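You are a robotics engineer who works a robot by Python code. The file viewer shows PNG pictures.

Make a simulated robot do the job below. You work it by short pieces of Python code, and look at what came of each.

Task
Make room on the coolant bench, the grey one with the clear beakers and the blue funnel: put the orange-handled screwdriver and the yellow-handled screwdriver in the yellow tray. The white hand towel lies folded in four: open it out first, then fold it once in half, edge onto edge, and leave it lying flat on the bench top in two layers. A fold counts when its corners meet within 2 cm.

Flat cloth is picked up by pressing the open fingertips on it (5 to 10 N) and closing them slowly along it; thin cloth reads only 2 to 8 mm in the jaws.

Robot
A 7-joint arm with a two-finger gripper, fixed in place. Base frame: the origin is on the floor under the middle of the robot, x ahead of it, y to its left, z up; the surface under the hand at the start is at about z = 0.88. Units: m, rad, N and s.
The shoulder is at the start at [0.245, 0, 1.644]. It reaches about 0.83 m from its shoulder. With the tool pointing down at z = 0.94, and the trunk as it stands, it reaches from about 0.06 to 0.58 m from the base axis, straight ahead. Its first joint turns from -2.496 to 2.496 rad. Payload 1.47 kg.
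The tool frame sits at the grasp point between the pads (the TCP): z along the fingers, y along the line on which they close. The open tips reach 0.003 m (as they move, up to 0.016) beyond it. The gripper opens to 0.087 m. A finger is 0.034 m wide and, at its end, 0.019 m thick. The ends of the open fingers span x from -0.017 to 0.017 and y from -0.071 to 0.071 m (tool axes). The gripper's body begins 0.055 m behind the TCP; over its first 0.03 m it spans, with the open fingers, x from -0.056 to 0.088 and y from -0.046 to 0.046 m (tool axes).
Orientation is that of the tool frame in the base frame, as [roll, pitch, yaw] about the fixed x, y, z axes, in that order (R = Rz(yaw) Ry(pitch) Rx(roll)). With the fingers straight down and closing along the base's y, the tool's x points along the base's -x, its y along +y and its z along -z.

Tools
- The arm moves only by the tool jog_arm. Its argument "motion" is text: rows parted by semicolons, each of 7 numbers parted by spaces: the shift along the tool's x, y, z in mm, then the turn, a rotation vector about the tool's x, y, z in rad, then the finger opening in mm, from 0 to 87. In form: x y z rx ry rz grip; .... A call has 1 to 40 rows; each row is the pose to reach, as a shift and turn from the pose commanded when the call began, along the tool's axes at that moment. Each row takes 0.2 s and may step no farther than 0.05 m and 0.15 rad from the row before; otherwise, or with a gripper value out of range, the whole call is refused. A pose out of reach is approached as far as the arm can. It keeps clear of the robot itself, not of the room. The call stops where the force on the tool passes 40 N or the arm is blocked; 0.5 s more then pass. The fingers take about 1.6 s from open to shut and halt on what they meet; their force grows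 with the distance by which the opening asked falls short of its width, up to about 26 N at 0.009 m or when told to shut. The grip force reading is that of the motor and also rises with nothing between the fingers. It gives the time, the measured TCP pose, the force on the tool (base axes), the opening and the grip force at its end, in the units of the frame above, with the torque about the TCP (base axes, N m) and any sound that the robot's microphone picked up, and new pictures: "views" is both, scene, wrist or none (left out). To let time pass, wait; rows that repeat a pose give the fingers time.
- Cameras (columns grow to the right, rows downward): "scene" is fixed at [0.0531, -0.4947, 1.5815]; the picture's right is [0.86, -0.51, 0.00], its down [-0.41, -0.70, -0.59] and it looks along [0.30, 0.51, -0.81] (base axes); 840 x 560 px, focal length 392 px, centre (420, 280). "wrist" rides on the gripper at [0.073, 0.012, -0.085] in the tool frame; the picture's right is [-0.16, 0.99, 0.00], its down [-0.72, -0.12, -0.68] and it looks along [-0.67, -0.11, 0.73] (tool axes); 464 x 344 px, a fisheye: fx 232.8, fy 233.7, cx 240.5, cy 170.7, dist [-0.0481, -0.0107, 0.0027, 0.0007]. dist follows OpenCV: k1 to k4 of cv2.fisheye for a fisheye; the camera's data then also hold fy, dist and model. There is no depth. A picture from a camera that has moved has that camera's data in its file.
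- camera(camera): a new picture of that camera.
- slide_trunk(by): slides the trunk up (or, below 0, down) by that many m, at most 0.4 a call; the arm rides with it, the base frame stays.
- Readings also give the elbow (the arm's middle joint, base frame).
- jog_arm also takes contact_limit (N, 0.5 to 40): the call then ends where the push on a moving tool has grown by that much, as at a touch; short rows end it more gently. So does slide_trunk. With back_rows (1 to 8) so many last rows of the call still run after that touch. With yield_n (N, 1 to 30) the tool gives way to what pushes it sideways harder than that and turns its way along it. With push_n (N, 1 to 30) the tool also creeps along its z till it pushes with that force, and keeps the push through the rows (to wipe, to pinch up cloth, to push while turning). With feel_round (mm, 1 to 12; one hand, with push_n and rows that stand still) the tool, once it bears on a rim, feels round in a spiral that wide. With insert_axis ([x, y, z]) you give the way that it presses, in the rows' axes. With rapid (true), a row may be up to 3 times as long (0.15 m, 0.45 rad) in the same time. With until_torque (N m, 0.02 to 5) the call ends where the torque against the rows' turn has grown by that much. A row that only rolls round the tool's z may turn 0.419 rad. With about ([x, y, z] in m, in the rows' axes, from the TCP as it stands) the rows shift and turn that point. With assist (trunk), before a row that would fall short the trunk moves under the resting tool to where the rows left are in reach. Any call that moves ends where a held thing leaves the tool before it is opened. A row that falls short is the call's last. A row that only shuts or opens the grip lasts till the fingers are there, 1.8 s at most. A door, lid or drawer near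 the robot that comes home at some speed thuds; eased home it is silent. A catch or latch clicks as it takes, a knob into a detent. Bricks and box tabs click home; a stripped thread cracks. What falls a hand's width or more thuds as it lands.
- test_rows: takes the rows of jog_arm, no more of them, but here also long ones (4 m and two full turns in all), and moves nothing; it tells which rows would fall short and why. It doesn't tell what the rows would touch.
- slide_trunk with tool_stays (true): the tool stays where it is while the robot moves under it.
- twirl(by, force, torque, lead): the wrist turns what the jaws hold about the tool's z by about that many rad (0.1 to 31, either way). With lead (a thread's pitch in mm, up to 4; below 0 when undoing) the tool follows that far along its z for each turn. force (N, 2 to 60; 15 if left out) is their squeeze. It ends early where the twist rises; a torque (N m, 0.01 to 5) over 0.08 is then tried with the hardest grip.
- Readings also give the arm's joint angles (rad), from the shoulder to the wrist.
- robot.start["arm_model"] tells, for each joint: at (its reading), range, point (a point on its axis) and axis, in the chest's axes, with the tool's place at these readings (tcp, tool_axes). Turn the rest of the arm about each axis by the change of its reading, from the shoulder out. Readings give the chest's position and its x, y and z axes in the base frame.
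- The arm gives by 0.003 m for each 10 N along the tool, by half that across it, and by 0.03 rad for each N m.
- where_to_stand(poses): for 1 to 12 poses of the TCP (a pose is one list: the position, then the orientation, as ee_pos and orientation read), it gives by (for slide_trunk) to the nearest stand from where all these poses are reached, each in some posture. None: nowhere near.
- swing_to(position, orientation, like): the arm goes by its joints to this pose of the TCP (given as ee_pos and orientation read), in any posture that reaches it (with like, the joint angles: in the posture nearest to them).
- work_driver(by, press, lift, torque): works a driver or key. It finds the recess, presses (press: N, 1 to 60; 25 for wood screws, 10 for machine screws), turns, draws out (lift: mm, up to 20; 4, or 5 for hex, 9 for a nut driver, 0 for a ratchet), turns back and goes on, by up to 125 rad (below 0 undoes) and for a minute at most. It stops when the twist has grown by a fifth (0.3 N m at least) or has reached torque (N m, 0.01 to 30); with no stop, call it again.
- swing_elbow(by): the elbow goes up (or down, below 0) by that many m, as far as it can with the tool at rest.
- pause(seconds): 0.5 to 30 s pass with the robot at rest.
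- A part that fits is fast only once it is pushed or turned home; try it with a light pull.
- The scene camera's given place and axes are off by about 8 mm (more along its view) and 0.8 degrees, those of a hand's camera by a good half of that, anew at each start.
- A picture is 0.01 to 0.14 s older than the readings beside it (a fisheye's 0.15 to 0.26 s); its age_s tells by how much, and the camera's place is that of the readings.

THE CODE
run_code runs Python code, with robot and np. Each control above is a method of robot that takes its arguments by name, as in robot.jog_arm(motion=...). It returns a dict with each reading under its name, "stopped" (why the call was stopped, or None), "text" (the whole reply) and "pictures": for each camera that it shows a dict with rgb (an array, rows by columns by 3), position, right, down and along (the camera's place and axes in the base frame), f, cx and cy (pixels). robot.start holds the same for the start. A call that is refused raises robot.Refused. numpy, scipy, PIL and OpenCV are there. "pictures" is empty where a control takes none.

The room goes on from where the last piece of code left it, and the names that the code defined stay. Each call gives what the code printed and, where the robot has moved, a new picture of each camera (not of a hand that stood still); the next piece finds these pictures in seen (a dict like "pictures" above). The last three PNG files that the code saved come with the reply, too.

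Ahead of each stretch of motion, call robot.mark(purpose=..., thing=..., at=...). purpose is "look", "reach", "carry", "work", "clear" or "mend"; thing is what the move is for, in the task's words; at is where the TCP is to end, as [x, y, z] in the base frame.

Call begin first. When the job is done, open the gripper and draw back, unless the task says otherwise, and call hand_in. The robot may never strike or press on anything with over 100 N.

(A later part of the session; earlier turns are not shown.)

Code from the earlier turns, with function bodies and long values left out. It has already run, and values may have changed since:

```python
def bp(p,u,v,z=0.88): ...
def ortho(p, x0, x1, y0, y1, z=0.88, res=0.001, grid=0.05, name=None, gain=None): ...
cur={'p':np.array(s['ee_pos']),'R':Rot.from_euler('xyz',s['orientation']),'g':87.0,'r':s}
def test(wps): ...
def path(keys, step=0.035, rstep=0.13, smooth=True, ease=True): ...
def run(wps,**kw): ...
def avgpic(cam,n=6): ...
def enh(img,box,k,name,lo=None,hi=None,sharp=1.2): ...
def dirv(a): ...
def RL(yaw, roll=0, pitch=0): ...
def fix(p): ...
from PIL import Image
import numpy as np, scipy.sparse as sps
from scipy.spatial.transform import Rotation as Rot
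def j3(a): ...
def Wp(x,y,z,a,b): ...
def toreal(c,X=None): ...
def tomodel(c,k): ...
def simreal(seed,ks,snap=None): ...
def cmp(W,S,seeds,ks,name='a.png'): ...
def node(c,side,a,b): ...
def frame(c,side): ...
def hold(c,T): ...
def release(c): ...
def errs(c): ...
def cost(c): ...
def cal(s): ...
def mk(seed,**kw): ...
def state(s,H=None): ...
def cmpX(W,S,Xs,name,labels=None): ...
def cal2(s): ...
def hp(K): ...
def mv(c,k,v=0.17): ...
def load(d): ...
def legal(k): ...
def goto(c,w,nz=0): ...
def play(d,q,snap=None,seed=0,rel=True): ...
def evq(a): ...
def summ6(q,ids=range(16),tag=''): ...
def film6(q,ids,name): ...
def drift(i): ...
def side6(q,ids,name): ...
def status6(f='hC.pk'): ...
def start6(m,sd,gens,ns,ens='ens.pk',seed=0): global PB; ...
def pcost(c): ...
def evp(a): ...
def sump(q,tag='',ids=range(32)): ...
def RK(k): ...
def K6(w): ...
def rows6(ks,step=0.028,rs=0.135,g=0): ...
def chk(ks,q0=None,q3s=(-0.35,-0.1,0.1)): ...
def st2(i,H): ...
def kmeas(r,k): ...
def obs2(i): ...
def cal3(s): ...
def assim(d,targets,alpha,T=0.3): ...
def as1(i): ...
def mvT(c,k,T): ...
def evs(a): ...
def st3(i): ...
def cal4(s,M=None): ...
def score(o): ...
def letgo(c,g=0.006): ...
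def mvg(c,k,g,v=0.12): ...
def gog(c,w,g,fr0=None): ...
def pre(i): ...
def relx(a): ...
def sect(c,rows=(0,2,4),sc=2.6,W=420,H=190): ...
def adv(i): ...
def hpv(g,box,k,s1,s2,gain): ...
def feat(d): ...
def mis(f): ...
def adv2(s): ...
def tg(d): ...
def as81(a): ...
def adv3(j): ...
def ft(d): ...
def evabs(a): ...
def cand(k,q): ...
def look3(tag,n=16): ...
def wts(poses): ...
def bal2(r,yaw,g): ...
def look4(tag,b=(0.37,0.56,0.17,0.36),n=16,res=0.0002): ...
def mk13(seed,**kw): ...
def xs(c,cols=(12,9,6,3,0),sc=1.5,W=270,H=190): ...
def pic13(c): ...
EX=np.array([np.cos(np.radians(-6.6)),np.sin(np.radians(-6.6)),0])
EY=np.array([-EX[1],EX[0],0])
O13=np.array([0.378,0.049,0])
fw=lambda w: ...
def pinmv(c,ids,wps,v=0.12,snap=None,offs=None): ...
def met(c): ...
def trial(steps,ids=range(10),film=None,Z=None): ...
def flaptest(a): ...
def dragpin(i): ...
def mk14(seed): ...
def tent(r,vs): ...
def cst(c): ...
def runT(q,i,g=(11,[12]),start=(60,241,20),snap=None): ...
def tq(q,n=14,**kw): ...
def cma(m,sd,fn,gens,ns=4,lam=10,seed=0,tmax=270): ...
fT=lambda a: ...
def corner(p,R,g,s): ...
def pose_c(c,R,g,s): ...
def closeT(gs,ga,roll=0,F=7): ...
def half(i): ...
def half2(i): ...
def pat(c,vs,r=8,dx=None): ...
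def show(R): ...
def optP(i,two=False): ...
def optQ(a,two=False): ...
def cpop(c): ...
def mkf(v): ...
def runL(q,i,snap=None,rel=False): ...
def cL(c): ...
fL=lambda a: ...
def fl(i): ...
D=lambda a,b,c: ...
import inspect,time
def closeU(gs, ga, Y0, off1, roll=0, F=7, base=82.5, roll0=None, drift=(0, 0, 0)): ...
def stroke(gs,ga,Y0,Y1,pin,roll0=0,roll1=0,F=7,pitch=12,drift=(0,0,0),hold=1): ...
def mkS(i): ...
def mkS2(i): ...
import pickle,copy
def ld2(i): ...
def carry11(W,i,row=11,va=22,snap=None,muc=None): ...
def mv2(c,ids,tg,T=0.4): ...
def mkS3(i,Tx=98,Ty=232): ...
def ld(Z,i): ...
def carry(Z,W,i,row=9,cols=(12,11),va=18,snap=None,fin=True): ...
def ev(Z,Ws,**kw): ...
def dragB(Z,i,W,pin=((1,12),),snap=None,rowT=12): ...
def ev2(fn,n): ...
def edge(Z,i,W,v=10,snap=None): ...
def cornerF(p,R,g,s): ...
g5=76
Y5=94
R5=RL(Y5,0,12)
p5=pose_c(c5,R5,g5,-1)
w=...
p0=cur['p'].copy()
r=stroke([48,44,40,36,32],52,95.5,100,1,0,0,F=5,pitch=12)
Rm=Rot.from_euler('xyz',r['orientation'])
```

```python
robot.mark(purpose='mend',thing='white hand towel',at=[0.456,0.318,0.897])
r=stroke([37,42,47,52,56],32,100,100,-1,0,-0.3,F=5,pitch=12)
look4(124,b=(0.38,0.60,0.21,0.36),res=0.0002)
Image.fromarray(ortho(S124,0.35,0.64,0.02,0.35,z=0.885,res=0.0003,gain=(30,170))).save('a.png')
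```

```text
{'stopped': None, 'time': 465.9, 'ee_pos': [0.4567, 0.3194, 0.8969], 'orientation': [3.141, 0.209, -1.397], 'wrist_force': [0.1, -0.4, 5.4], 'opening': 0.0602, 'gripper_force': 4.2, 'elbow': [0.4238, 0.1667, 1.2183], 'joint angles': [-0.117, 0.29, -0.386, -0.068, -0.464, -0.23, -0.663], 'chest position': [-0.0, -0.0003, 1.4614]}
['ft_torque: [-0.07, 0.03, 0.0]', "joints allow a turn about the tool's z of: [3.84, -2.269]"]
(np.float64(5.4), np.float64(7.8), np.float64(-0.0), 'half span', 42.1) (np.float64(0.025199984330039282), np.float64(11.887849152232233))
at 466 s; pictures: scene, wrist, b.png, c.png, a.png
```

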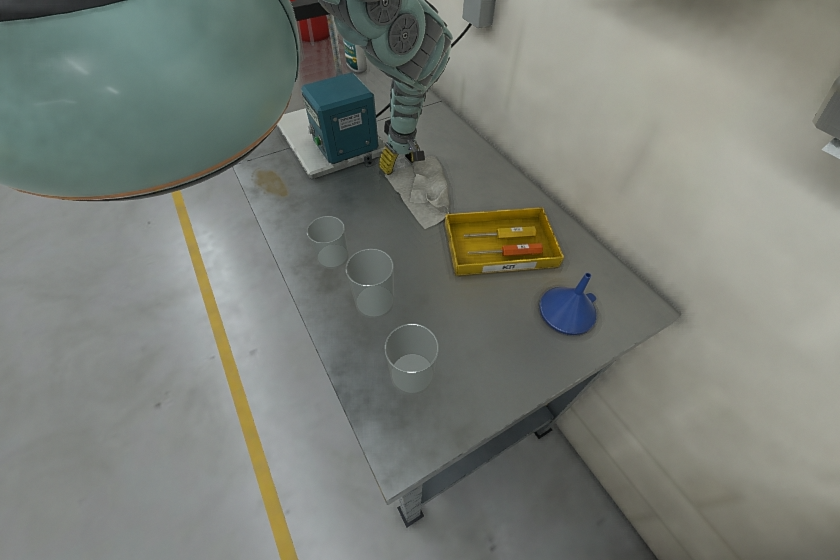

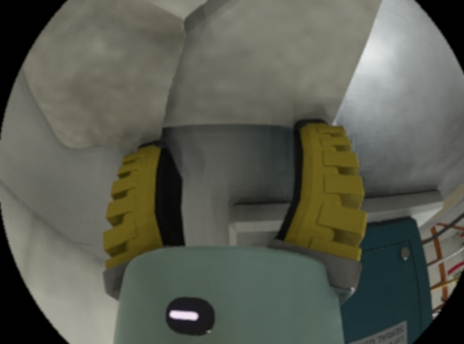

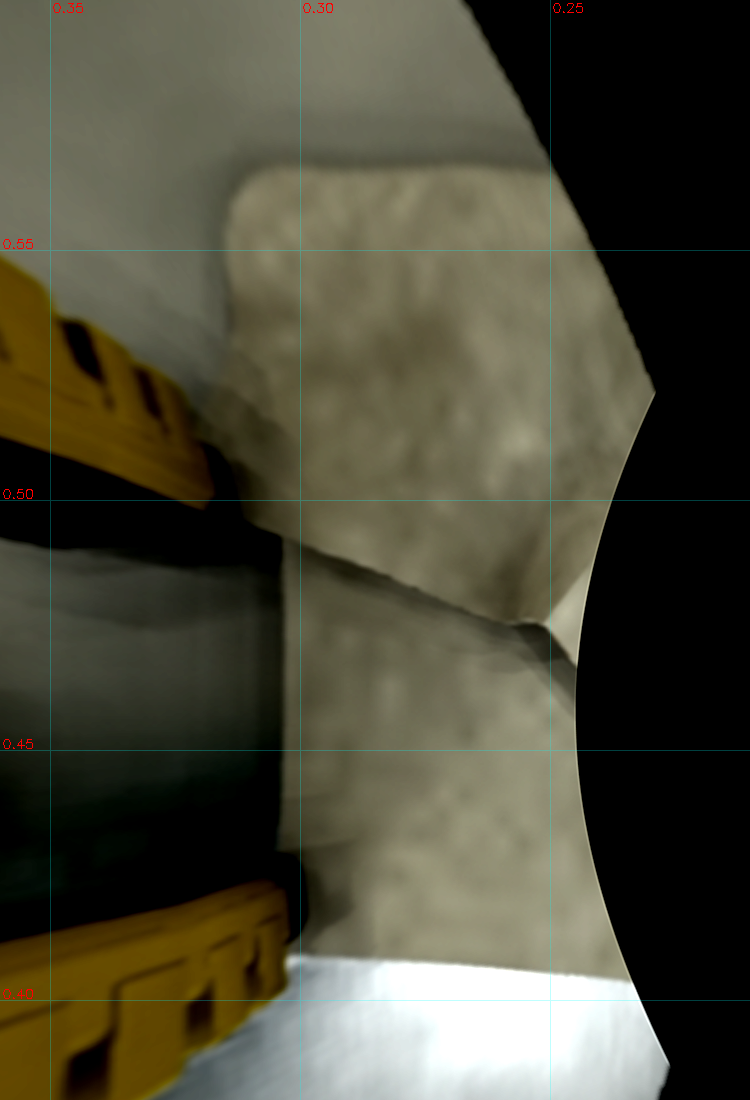

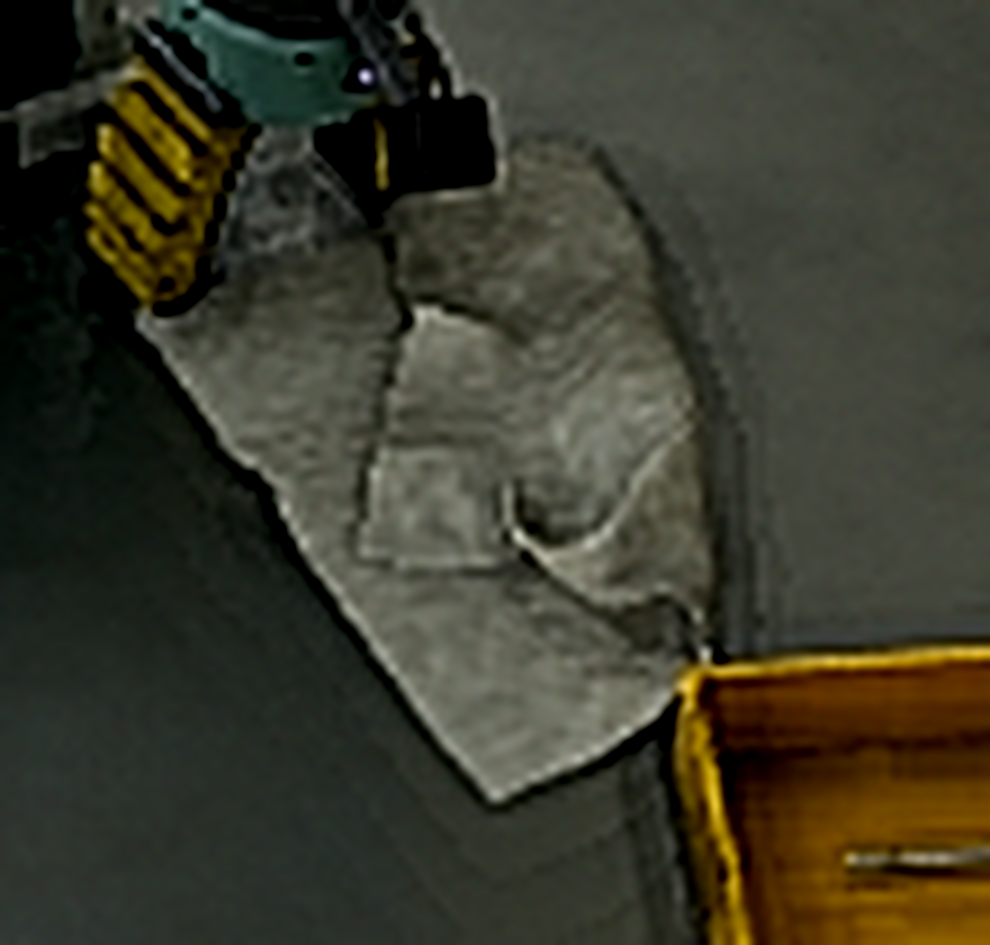

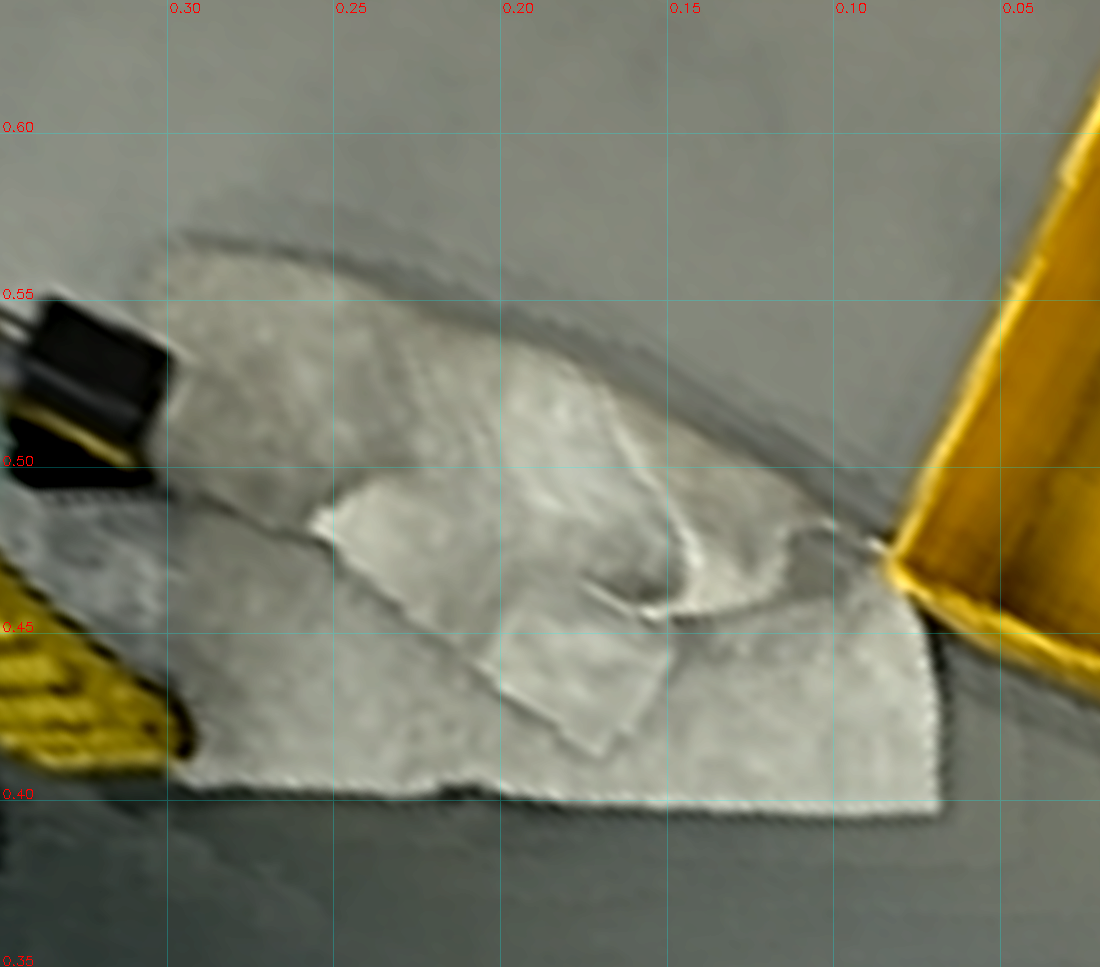

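```python
def mkS4(i):
    c=ld2(i);rs=np.random.RandomState(i);c.muc=[0.7,0.9,1.1][(i//2)%3];X=c.x.reshape(13,13,3).copy();dm=c.damp;c.damp=10
    base=[(0,0),(0,12),(3,0),(3,12),(0,6),(3,6)];B=[X[a,b].copy() for a,b in base]
    mv2(c,base+[(12,12),(12,2),(12,0)],B+[fw((95,258,2)),fw((14,96,3)),fw((12,85,39))],0.5)
    mv2(c,base+[(12,12),(12,2),(12,0),(12,3)],B+[fw((95,262,2)),fw((11,99,3)),fw((30,125,24)),fw((21,116,3))],0.3)
    mv2(c,base+[(12,12),(12,2),(12,0),(12,3),(12,7),(8,12)],B+[fw((89,250,2)),fw((11,99,3)),fw((36,131,7)),fw((21,116,3)),fw((62,176,20)),fw((158,238,4))],0.4)
    c.damp=dm;c.P=np.array([],int);c.run(0.4);return c
t0=time.time();cs=[mkS4(i) for i in range(6)];print(time.time()-t0)
for c in cs: print(met(c))
Z4=[pickle.dumps(c.__dict__) for c in cs]
Image.fromarray(np.hstack([pic13(c) for c in cs])).save('a.png')
```

```text
7.784917831420898
[ -5  53  97 -30 119 119 119 118  99  46  21]
[  6  38  91 -22 119 119 119 119 116  48  22]
[ -6  56 103 -29 119 119 119 114  74  48  28]
[ -6  59 106 -31 119 119 119 118  97  49  23]
[ 38  89  90 -22 119 119 119 119 107  49  31]
[ -5  55 102 -29 119 119 119 114  74  47  28]
at 466 s; pictures: a.png
```

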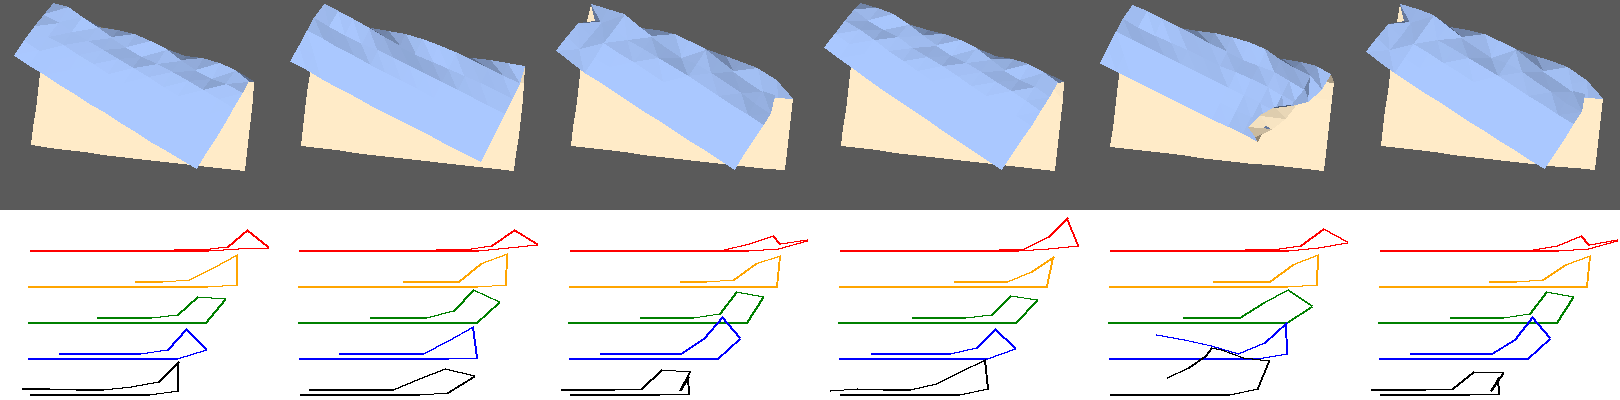

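```python
def mkS4(i):
    c=ld2(i);rs=np.random.RandomState(i);c.muc=[0.8,1.0,1.1][(i//2)%3];c.mu=0.35;c.kb=c.kb*[0.3,0.45][i%2];X=c.x.reshape(13,13,3).copy();dm=c.damp;c.damp=10
    base=[(0,0),(0,12),(3,0),(3,12),(0,6),(3,6)];B=[X[a,b].copy() for a,b in base]
    mv2(c,base+[(12,12),(12,2),(12,0)],B+[fw((95,258,2)),fw((14,96,3)),fw((12,85,39))],0.5)
    mv2(c,base+[(12,12),(12,2),(12,0),(12,3)],B+[fw((95,262,2)),fw((11,99,3)),fw((30,125,24)),fw((21,116,3))],0.3)
    mv2(c,base+[(12,12),(12,2),(12,0),(12,3),(12,7),(8,12)],B+[fw((89,250,2)),fw((11,99,3)),fw((36,131,7)),fw((21,116,3)),fw((62,176,20)),fw((158,238,4))],0.4)
    x=c.x[c.P].copy();c.run(0.2,lambda f:x);c.P=np.array([],int);c.run(0.3);c.damp=dm;return c
cs=[mkS4(i) for i in range(6)]
for c in cs: print(met(c))
Z4=[pickle.dumps(c.__dict__) for c in cs]
def edge2(Z,i,W,v=7,snap=None,aim=0):
    c=ld(Z,i);rs=np.random.RandomState(i+3);ids=[(12,v),(11,v),(12,v-1),(12,v+1)]
    def tg(w):
        a=np.radians(w[3]);b=np.radians(w[4]);u=np.array([np.cos(a)*np.cos(b),np.sin(a)*np.cos(b),-np.sin(b)]);s=np.array([-np.sin(a),np.cos(a),0]);d=np.cross(s,u);d*=-np.sign(d[2])
        t=np.array([fw(np.array(w[:3])+u*19.83*(12-r)+s*8*(vv-v)+d*18.1*abs(vv-v)) for r,vv in ids]);t[:,2]=np.maximum(t[:,2],0.003);return t
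    w0=c.x[12*13+v]-O13;W=np.array([(w0@EX*1000,w0@EY*1000,22,-28,15)]+list(W),float)
    for k,w in enumerate(W):
        if k>=len(W)-aim:
            L=c.x[v]-O13;w=w+[L@EX*1000,L@EY*1000-v*19.83,0,0,0]
        t=tg(w);mv2(c,ids,t,0.12+np.linalg.norm(t[0]-c.x[12*13+v])/0.12);snap and snap(c)
    c.P=np.array([],int);c.run(0.5);snap and snap(c);return c
WE=[[(62,172,h*0.6,-20,30),(55,165,h,-10,45),(20,158,h*0.8,0,35),(0,153,45,0,20),(0,153,24,0,5)] for h in (60,85,110)]
t0=time.time();ev2(lambda k,i:edge2(Z4,i,WE[k],aim=1),3);print(time.time()-t0)
i2=[];edge2(Z4,2,WE[2],aim=1,snap=lambda c:i2.append(pic13(c)));Image.fromarray(np.vstack([np.hstack([pic13(c) for c in cs]),np.hstack(i2[1:])])).save('a.png')
```

```text
[ 44  93  92 -13 119 119 119 102  58  48  30]
[ -5  51  99 -26 119 119 119 118 101  47  23]
[ -7  58  92 -15 119 119 119 113  73  48  29]
[ 24  95 105 -31 119 119 119 109  71  47  29]
[ -4  65 101 -27 119 119 119 115  92  47  27]
[ 36 125  98 -28 119 119 119 112  68  49  54]
0 Tx [ 0  3  1  0 10 10] Ty 1.0 R -25.0 40.0 r6 [82 80 79 75 79 81] mid [ -2 -12  -1  -3 -10 -11] z [27 20 22 28 29 24] L -7.0
1 Tx [-3  9 39 -4 20  7] Ty 29.0 R -25.0 68.0 r6 [73 74 76 47 71 52] mid [  4 -12   0  -1 -11   6] z [43 20 22 39 33 39] L -2.0
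2 Tx [ 9 47 49  4 26 38] Ty 64.0 R -20.0 88.0 r6 [59 67 47 40 67 81] mid [ -2  -6  -1 -13  -6 -11] z [38 24 42 35 25 27] L -7.0
19.639206409454346
at 466 s; pictures: a.png
```

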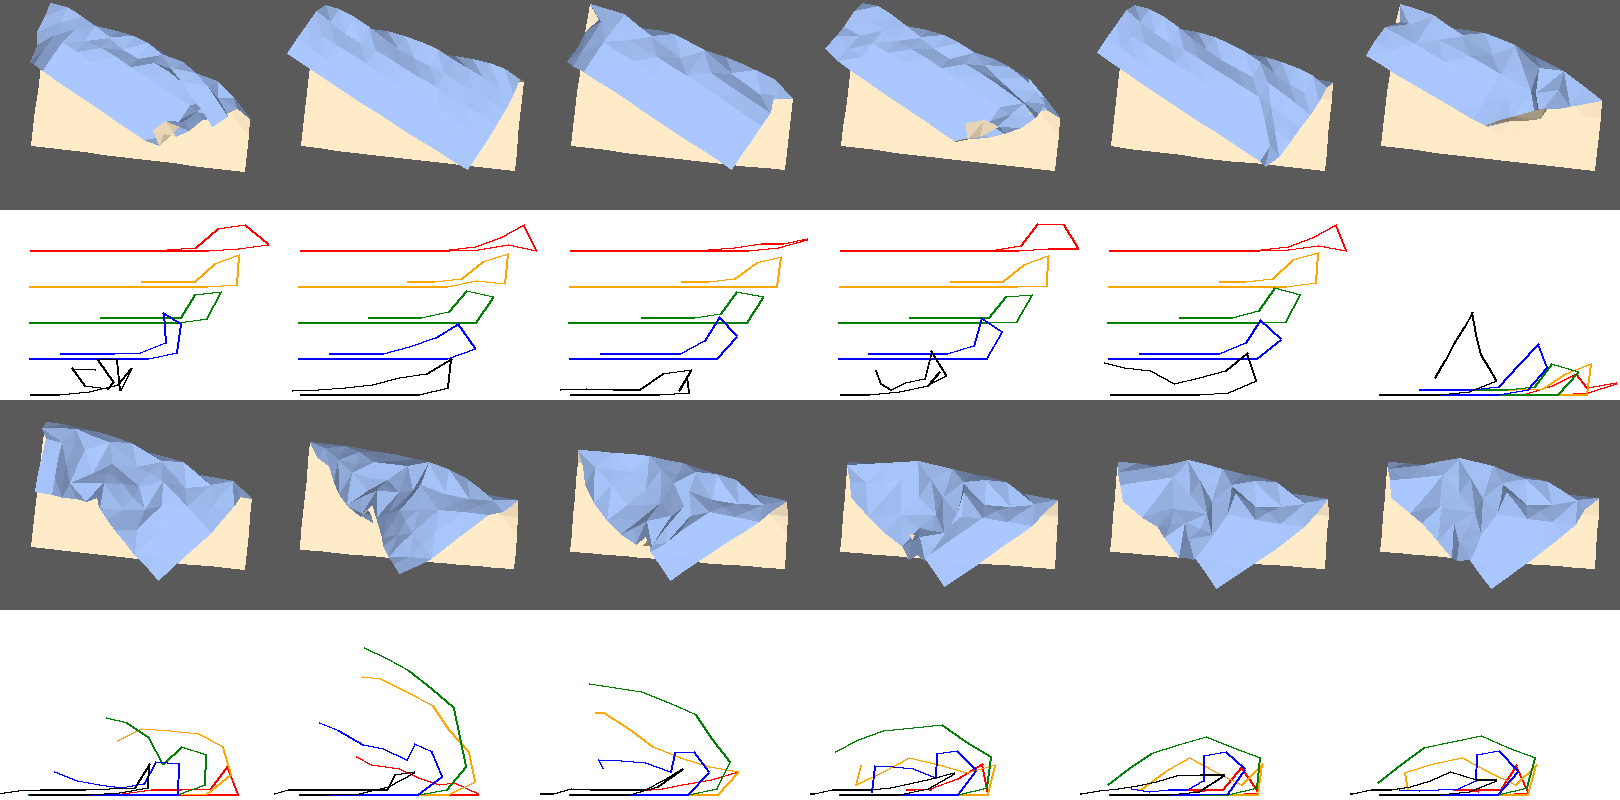

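```python
def arc(h,ye,ym=0,xe=0): return [(58,174+ym,22+(h-22)*0.55,-22,20),(42,0.5*(174+ye)+ym,h,-12,30),(16+xe,ye+3,22+(h-22)*0.7,-3,20),(xe,ye,24,0,5)]
WE=[arc(40,150),arc(55,150),arc(55,140),arc(68,150)]
t0=time.time();ev2(lambda k,i:edge2(Z4,i,WE[k],aim=0),4)
WF=[arc(40,170),arc(55,170),arc(55,160)]
ev2(lambda k,i:edge2(Z4,i,WF[k],v=8,aim=0),3);print(time.time()-t0)
Image.fromarray(np.vstack([np.hstack([pic13(edge2(Z4,i,WE[1])) for i in range(6)])])).save('a.png')
```

```text
0 Tx [ 1 28 13 23 29  3] Ty -7.0 R -15.0 46.0 r6 [77 86 72 83 86 87] mid [ 5 -2  5  7  5  2] z [31 21 23 25 24 20] L -14.0
1 Tx [ 1  5  2  1 15  0] Ty -2.0 R -15.0 48.0 r6 [84 85 78 83 86 79] mid [ 0 -6  1  2 -3  5] z [25 20 22 27 26 40] L -6.0
2 Tx [ 0 10  8  0  0  0] Ty 6.0 R -8.0 48.0 r6 [86 97 73 72 99 91] mid [ 3 -2  1  3 -2  8] z [26 26 40 32 20 43] L -5.0
3 Tx [ 1 16  1  0 18  0] Ty -2.0 R -17.0 51.0 r6 [80 83 78 83 84 77] mid [ 2 -5  1 -2 -3  9] z [27 26 24 27 29 41] L -5.0
0 Tx [ 3  7 43  7 24  9] Ty -1.0 R -17.0 48.0 r6 [71 82 74 75 85 71] mid [ 0 -4 14  3  0  6] z [30 20 31 30 34 28] L -14.0
1 Tx [ 4 37 40  7 35 37] Ty 4.0 R -20.0 48.0 r6 [68 80 71 68 84 93] mid [ -4 -12  10   3  -9  -1] z [28 27 37 31 22 27] L -11.0
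2 Tx [ 1 37 26  4 36 26] Ty 16.0 R -9.0 55.0 r6 [70 90 72 68 89 74] mid [  1 -10   0   6  -6   4] z [31 31 42 31 27 52] L -8.0
32.93068265914917
at 466 s; pictures: a.png
```

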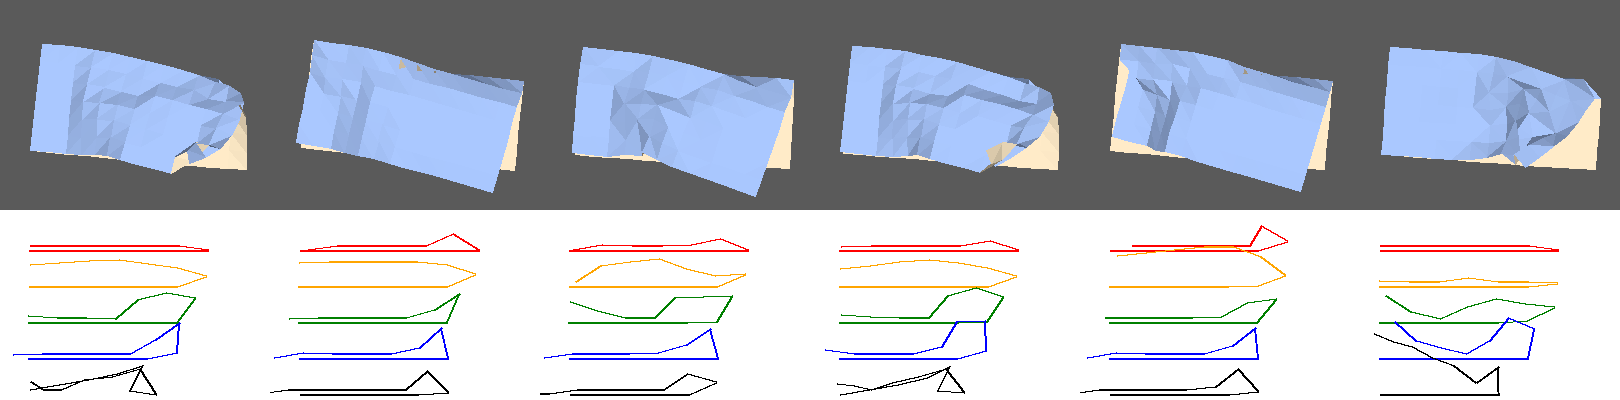

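```python
Y6=-27;R6=RL(Y6,0,0);g6=34;u6=dirv(Y6);s6=dirv(Y6+90)
cst=np.array([0.472,0.245,0.902]);p6=np.r_[(cst+u6*0.007-s6*0.005)[:2],0.932]
p0=cur['p'].copy();Rc=RL(100,0,12)
w=[(p0+[0,0,0.004],Rc,56),(p0+[0,0,0.012],Rc,60)]
cur0=dict(cur);cur.update(p=w[-1][0],R=Rc,g=60)
w+=path([(p0+[0.004,-0.012,0.040],RL(82,0,8),56),(np.array([0.47,0.27,0.948]),RL(30,0,2),44),(p6+[0,0,0.008],RL(-18,0,0),g6),(p6,R6,g6)],step=0.02,rstep=0.14,ease=False)
cur.update(cur0);print(len(w),test(w))
robot.mark(purpose='reach',thing='white hand towel',at=[round(float(v),3) for v in p6-[0,0,0.028]])
r=run(w+[w[-1]])
look4(125,b=(0.40,0.60,0.13,0.34),res=0.0002)
enh(W125['rgb'],(40,0,440,250),3,'a.png',sharp=0.8)
```

```text
18 every row is in reach
{'stopped': None, 'time': 470.1, 'ee_pos': [0.4758, 0.2377, 0.9287], 'orientation': [3.134, 0.004, 2.675], 'wrist_force': [-0.7, -1.1, 0.1], 'opening': 0.0358, 'gripper_force': 4.3, 'elbow': [0.4607, 0.1598, 1.2815], 'joint angles': [0.056, 0.431, -0.525, -0.227, -0.469, -0.188, 1.847], 'chest position': [-0.0004, 0.0001, 1.4603]}
['ft_torque: [-0.02, 0.01, 0.0]', "joints allow a turn about the tool's z of: [1.222, -4.712]"]
at 470 s; pictures: scene, wrist, b.png, c.png, a.png
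```

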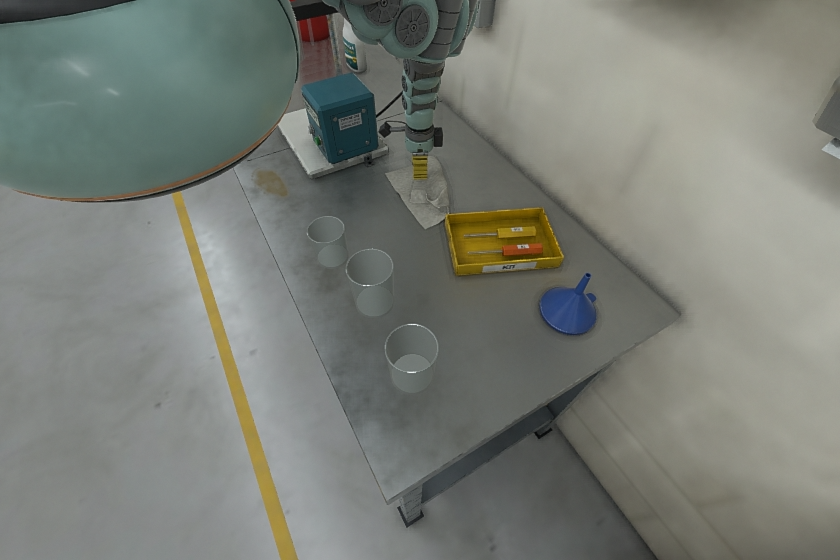

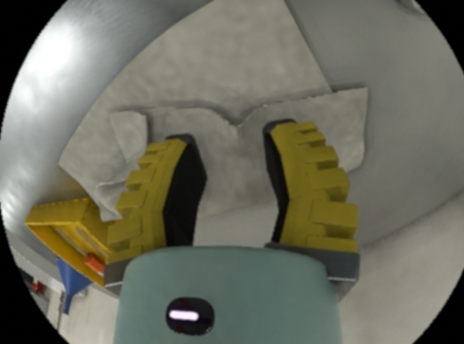

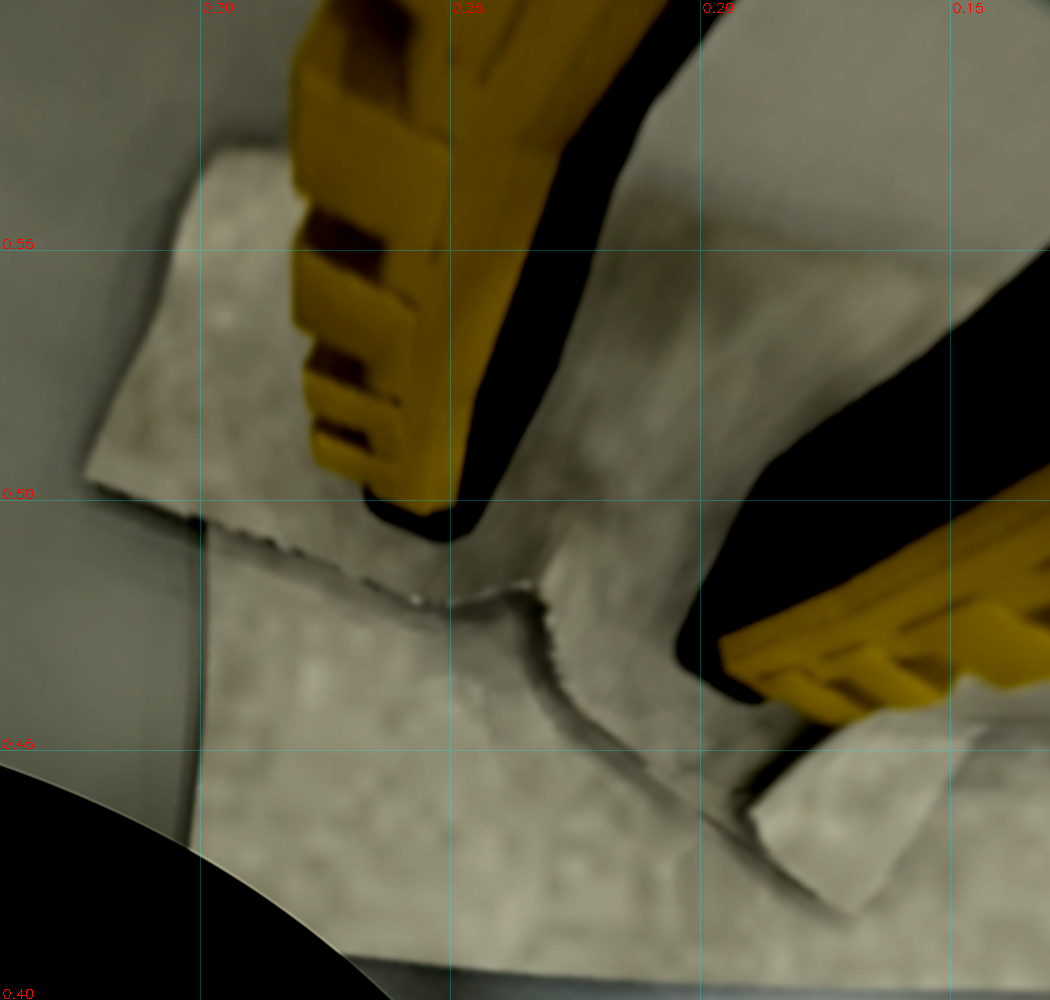

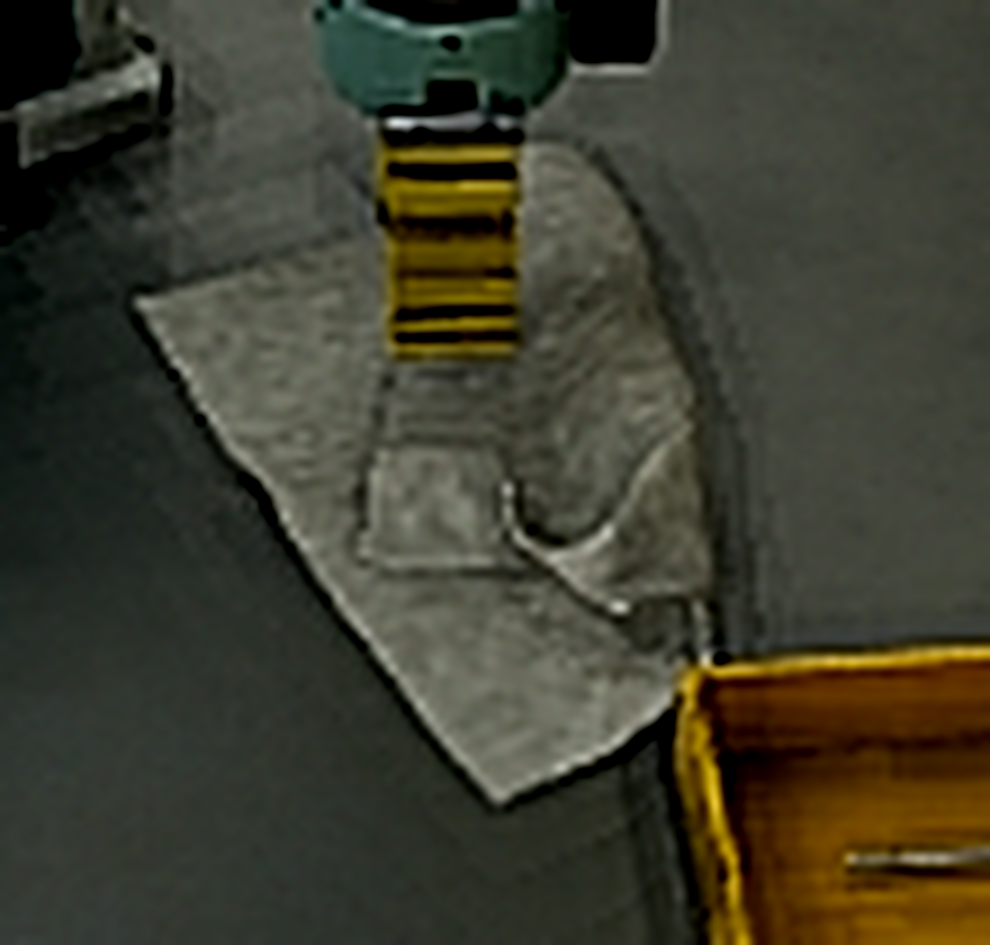

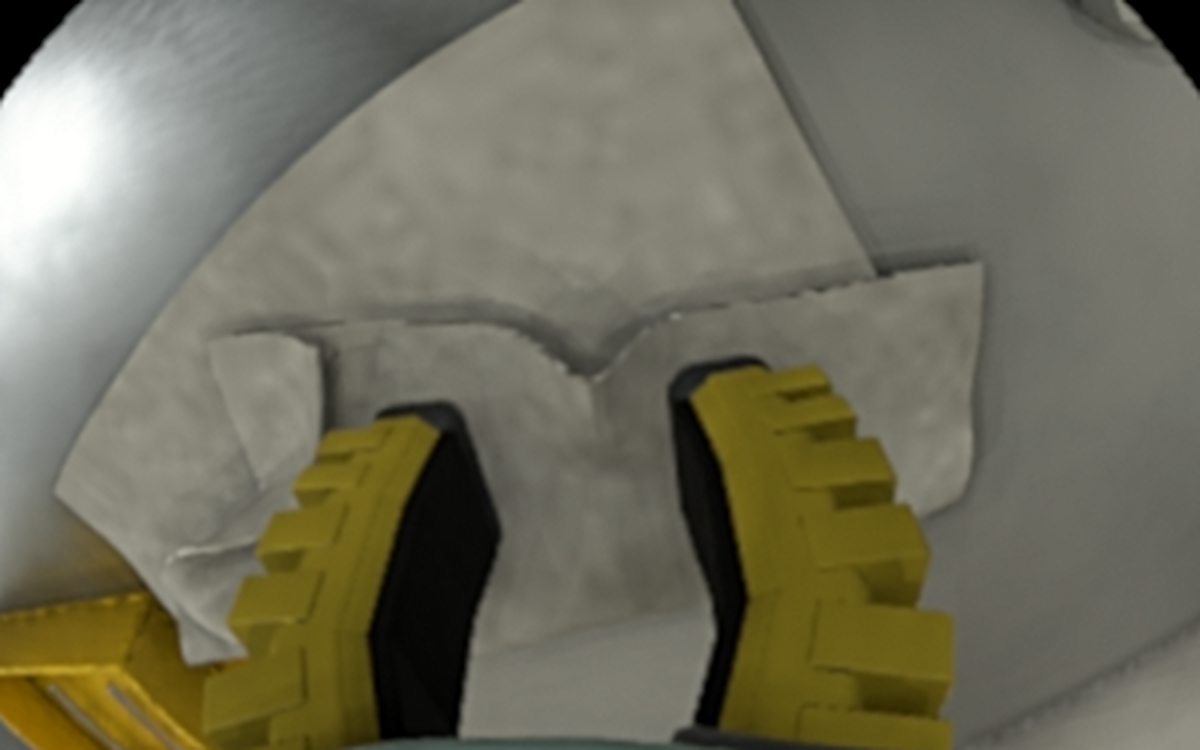

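```python
p0=cur['p'].copy()
r=run([(p0+s6*0.001+[0,0,-d],R6,g) for d,g in ((0.005,34),(0.012,30),(0.019,30),(0.023,30),(0.024,30))])
W=avgpic('wrist',12);W126=W;enh(W['rgb'],(130,60,350,220),5,'a.png',sharp=0.8)
```

```text
{'stopped': None, 'time': 471.6, 'ee_pos': [0.4753, 0.2372, 0.905], 'orientation': [3.138, 0.001, 2.676], 'wrist_force': [0.4, -0.2, -0.1], 'opening': 0.0318, 'gripper_force': 4.1, 'elbow': [0.4583, 0.1595, 1.2543], 'joint angles': [-0.017, 0.389, -0.44, -0.197, -0.579, -0.197, 1.819], 'chest position': [-0.0004, 0.0001, 1.4603]}
['ft_torque: [0.01, -0.05, 0.0]', "joints allow a turn about the tool's z of: [1.222, -4.712]"]
at 472 s; pictures: scene, wrist, a.png
```

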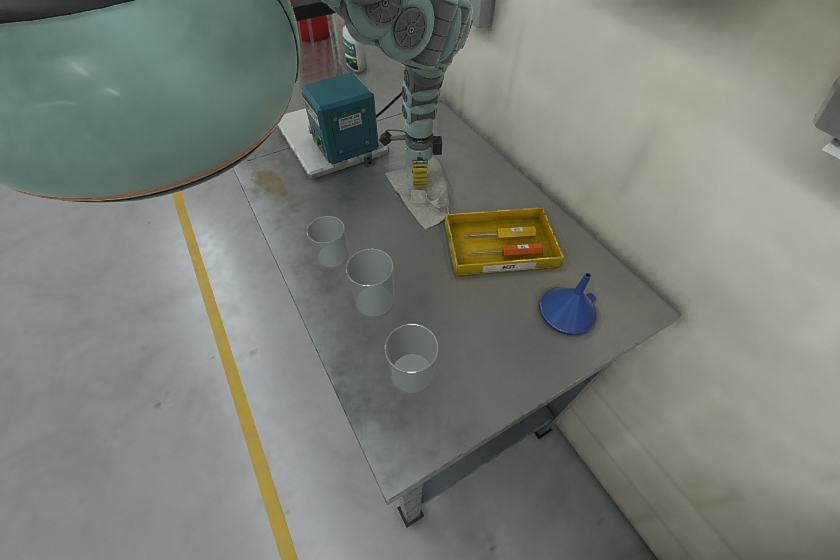

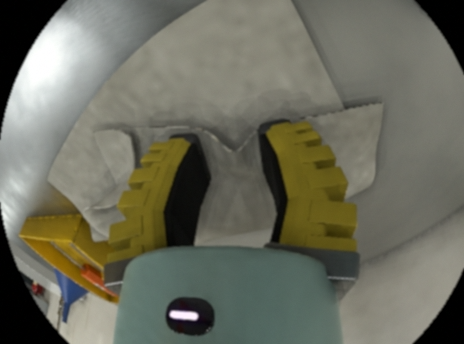

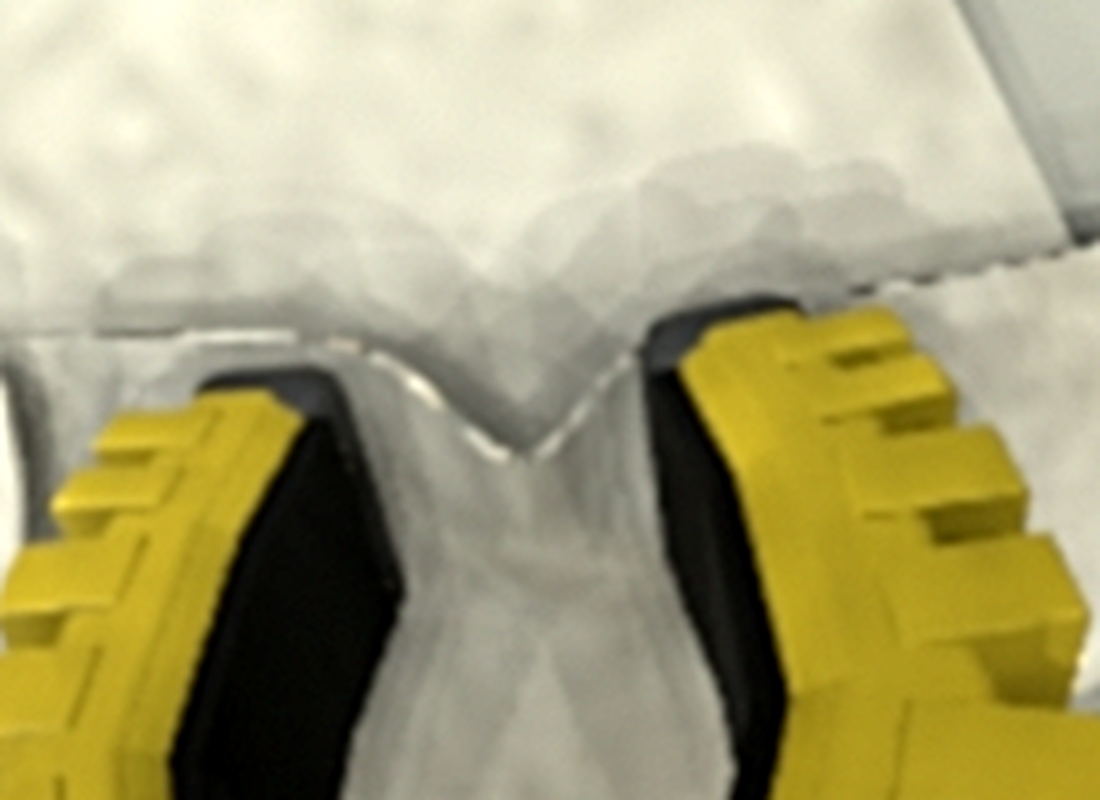

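```python
A=fix(W125);B=fix(W126)
for z in (0.895,0.90,0.905,0.91): print(z,bp(A,40+595/3,380/3,z).round(4),bp(B,130+520/5,60+462/5,z).round(4),bp(fix(W124),185.5,21,z).round(4),(bp(S124,370+415/9,140+305/9,z)+[0.003,0.006,0]).round(4))
print(bp(B,130+340/5,60+345/5,0.887),bp(B,130+660/5,60+325/5,0.887))
```

```text
0.895 [0.478  0.2382 0.895 ] [0.4746 0.2394 0.895 ] [0.4725 0.2491 0.895 ] [0.4788 0.2508 0.895 ]
0.9 [0.4754 0.24   0.9   ] [0.4715 0.2419 0.9   ] [0.4715 0.2477 0.9   ] [0.4758 0.2454 0.9   ]
0.905 [0.4729 0.2419 0.905 ] [0.4683 0.2443 0.905 ] [0.4705 0.2462 0.905 ] [0.4727 0.24   0.905 ]
0.91 [0.4703 0.2437 0.91  ] [0.4652 0.2468 0.91  ] [0.4695 0.2447 0.91  ] [0.4696 0.2346 0.91  ]
[0.45601335 0.22972985 0.887     ] [0.47362492 0.25776065 0.887     ]
at 472 s; pictures: none, as the robot has not moved
```

```python
p0=cur['p'].copy();p1=p0-u6*0.002+[0,0,-0.002]
r=run([(p1,R6,30)]+[(p1,R6,g) for g in (26,22,18,14,10,6,0,0,0)])
W=avgpic('wrist',12);W127=W;enh(W['rgb'],(130,60,350,220),5,'a.png',sharp=0.8)
```

```text
{'stopped': None, 'time': 475.2, 'ee_pos': [0.4735, 0.239, 0.9042], 'orientation': [3.136, 0.001, 2.676], 'wrist_force': [0.8, 0.4, 0.6], 'opening': 0.0002, 'gripper_force': 21.1, 'elbow': [0.4552, 0.1574, 1.2563], 'joint angles': [-0.023, 0.387, -0.44, -0.197, -0.585, -0.197, 1.827], 'chest position': [-0.0004, 0.0001, 1.4603]}
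['mean force: [0.12, 0.04, 0.15]', 'ft_torque: [-0.01, 0.0, -0.01]', "joints allow a turn about the tool's z of: [1.222, -4.712]"]
at 475 s; pictures: scene, wrist, a.png
```

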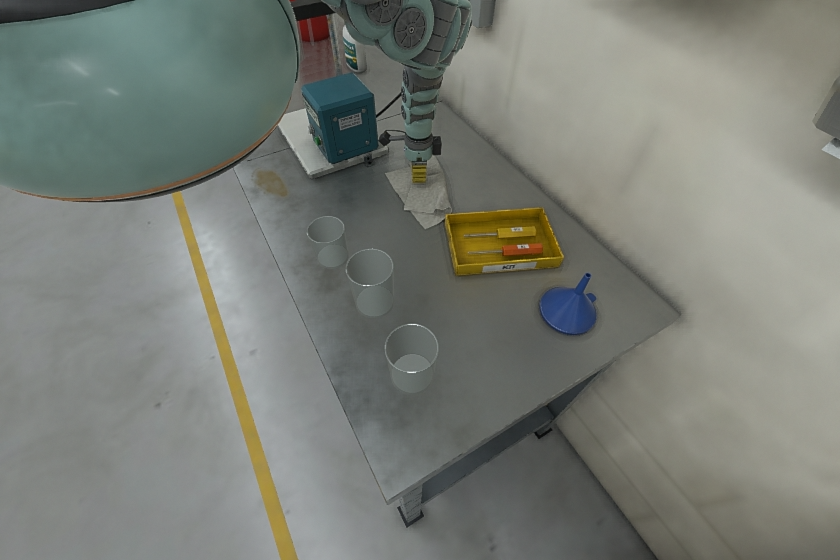

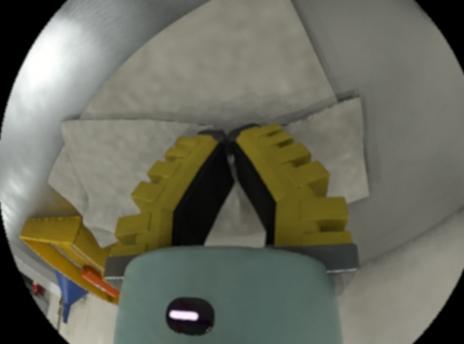

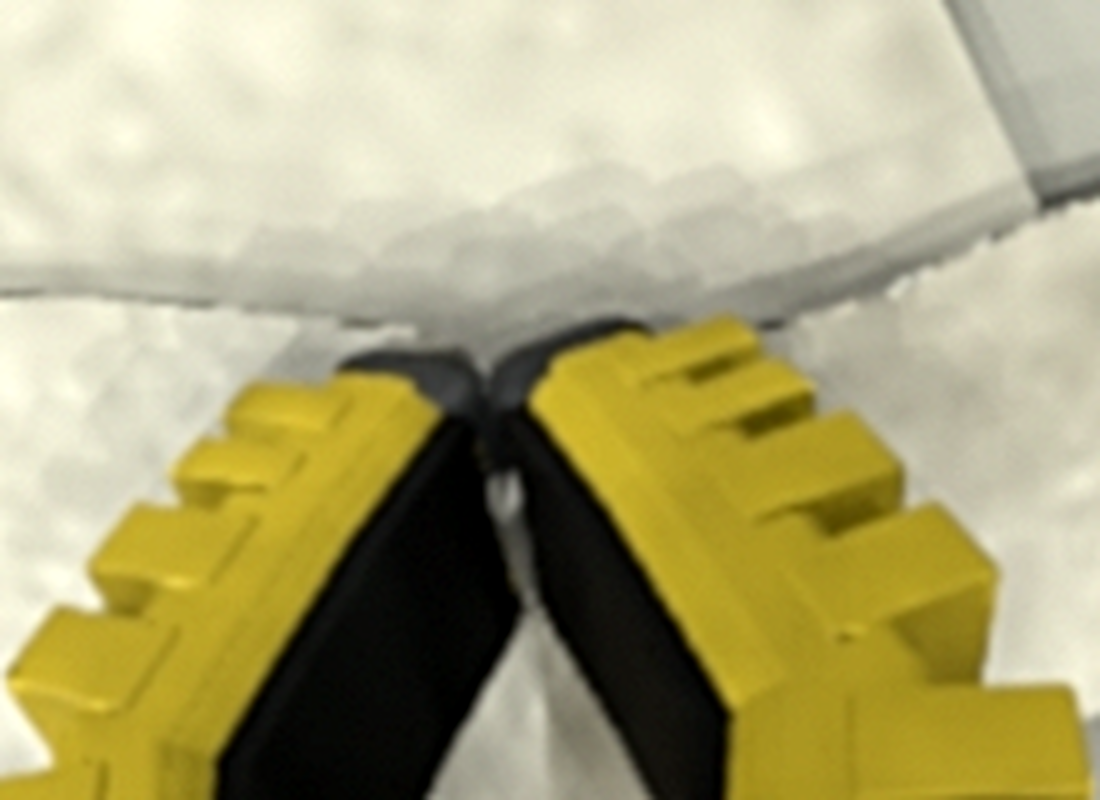

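```python
look4(127,b=(0.36,0.60,0.05,0.34),res=0.00025)
Image.fromarray(ortho(S127,0.35,0.64,0.02,0.35,z=0.885,res=0.0003,gain=(30,170))).save('a.png')
```

```text
at 475 s; pictures: b.png, c.png, a.png
```

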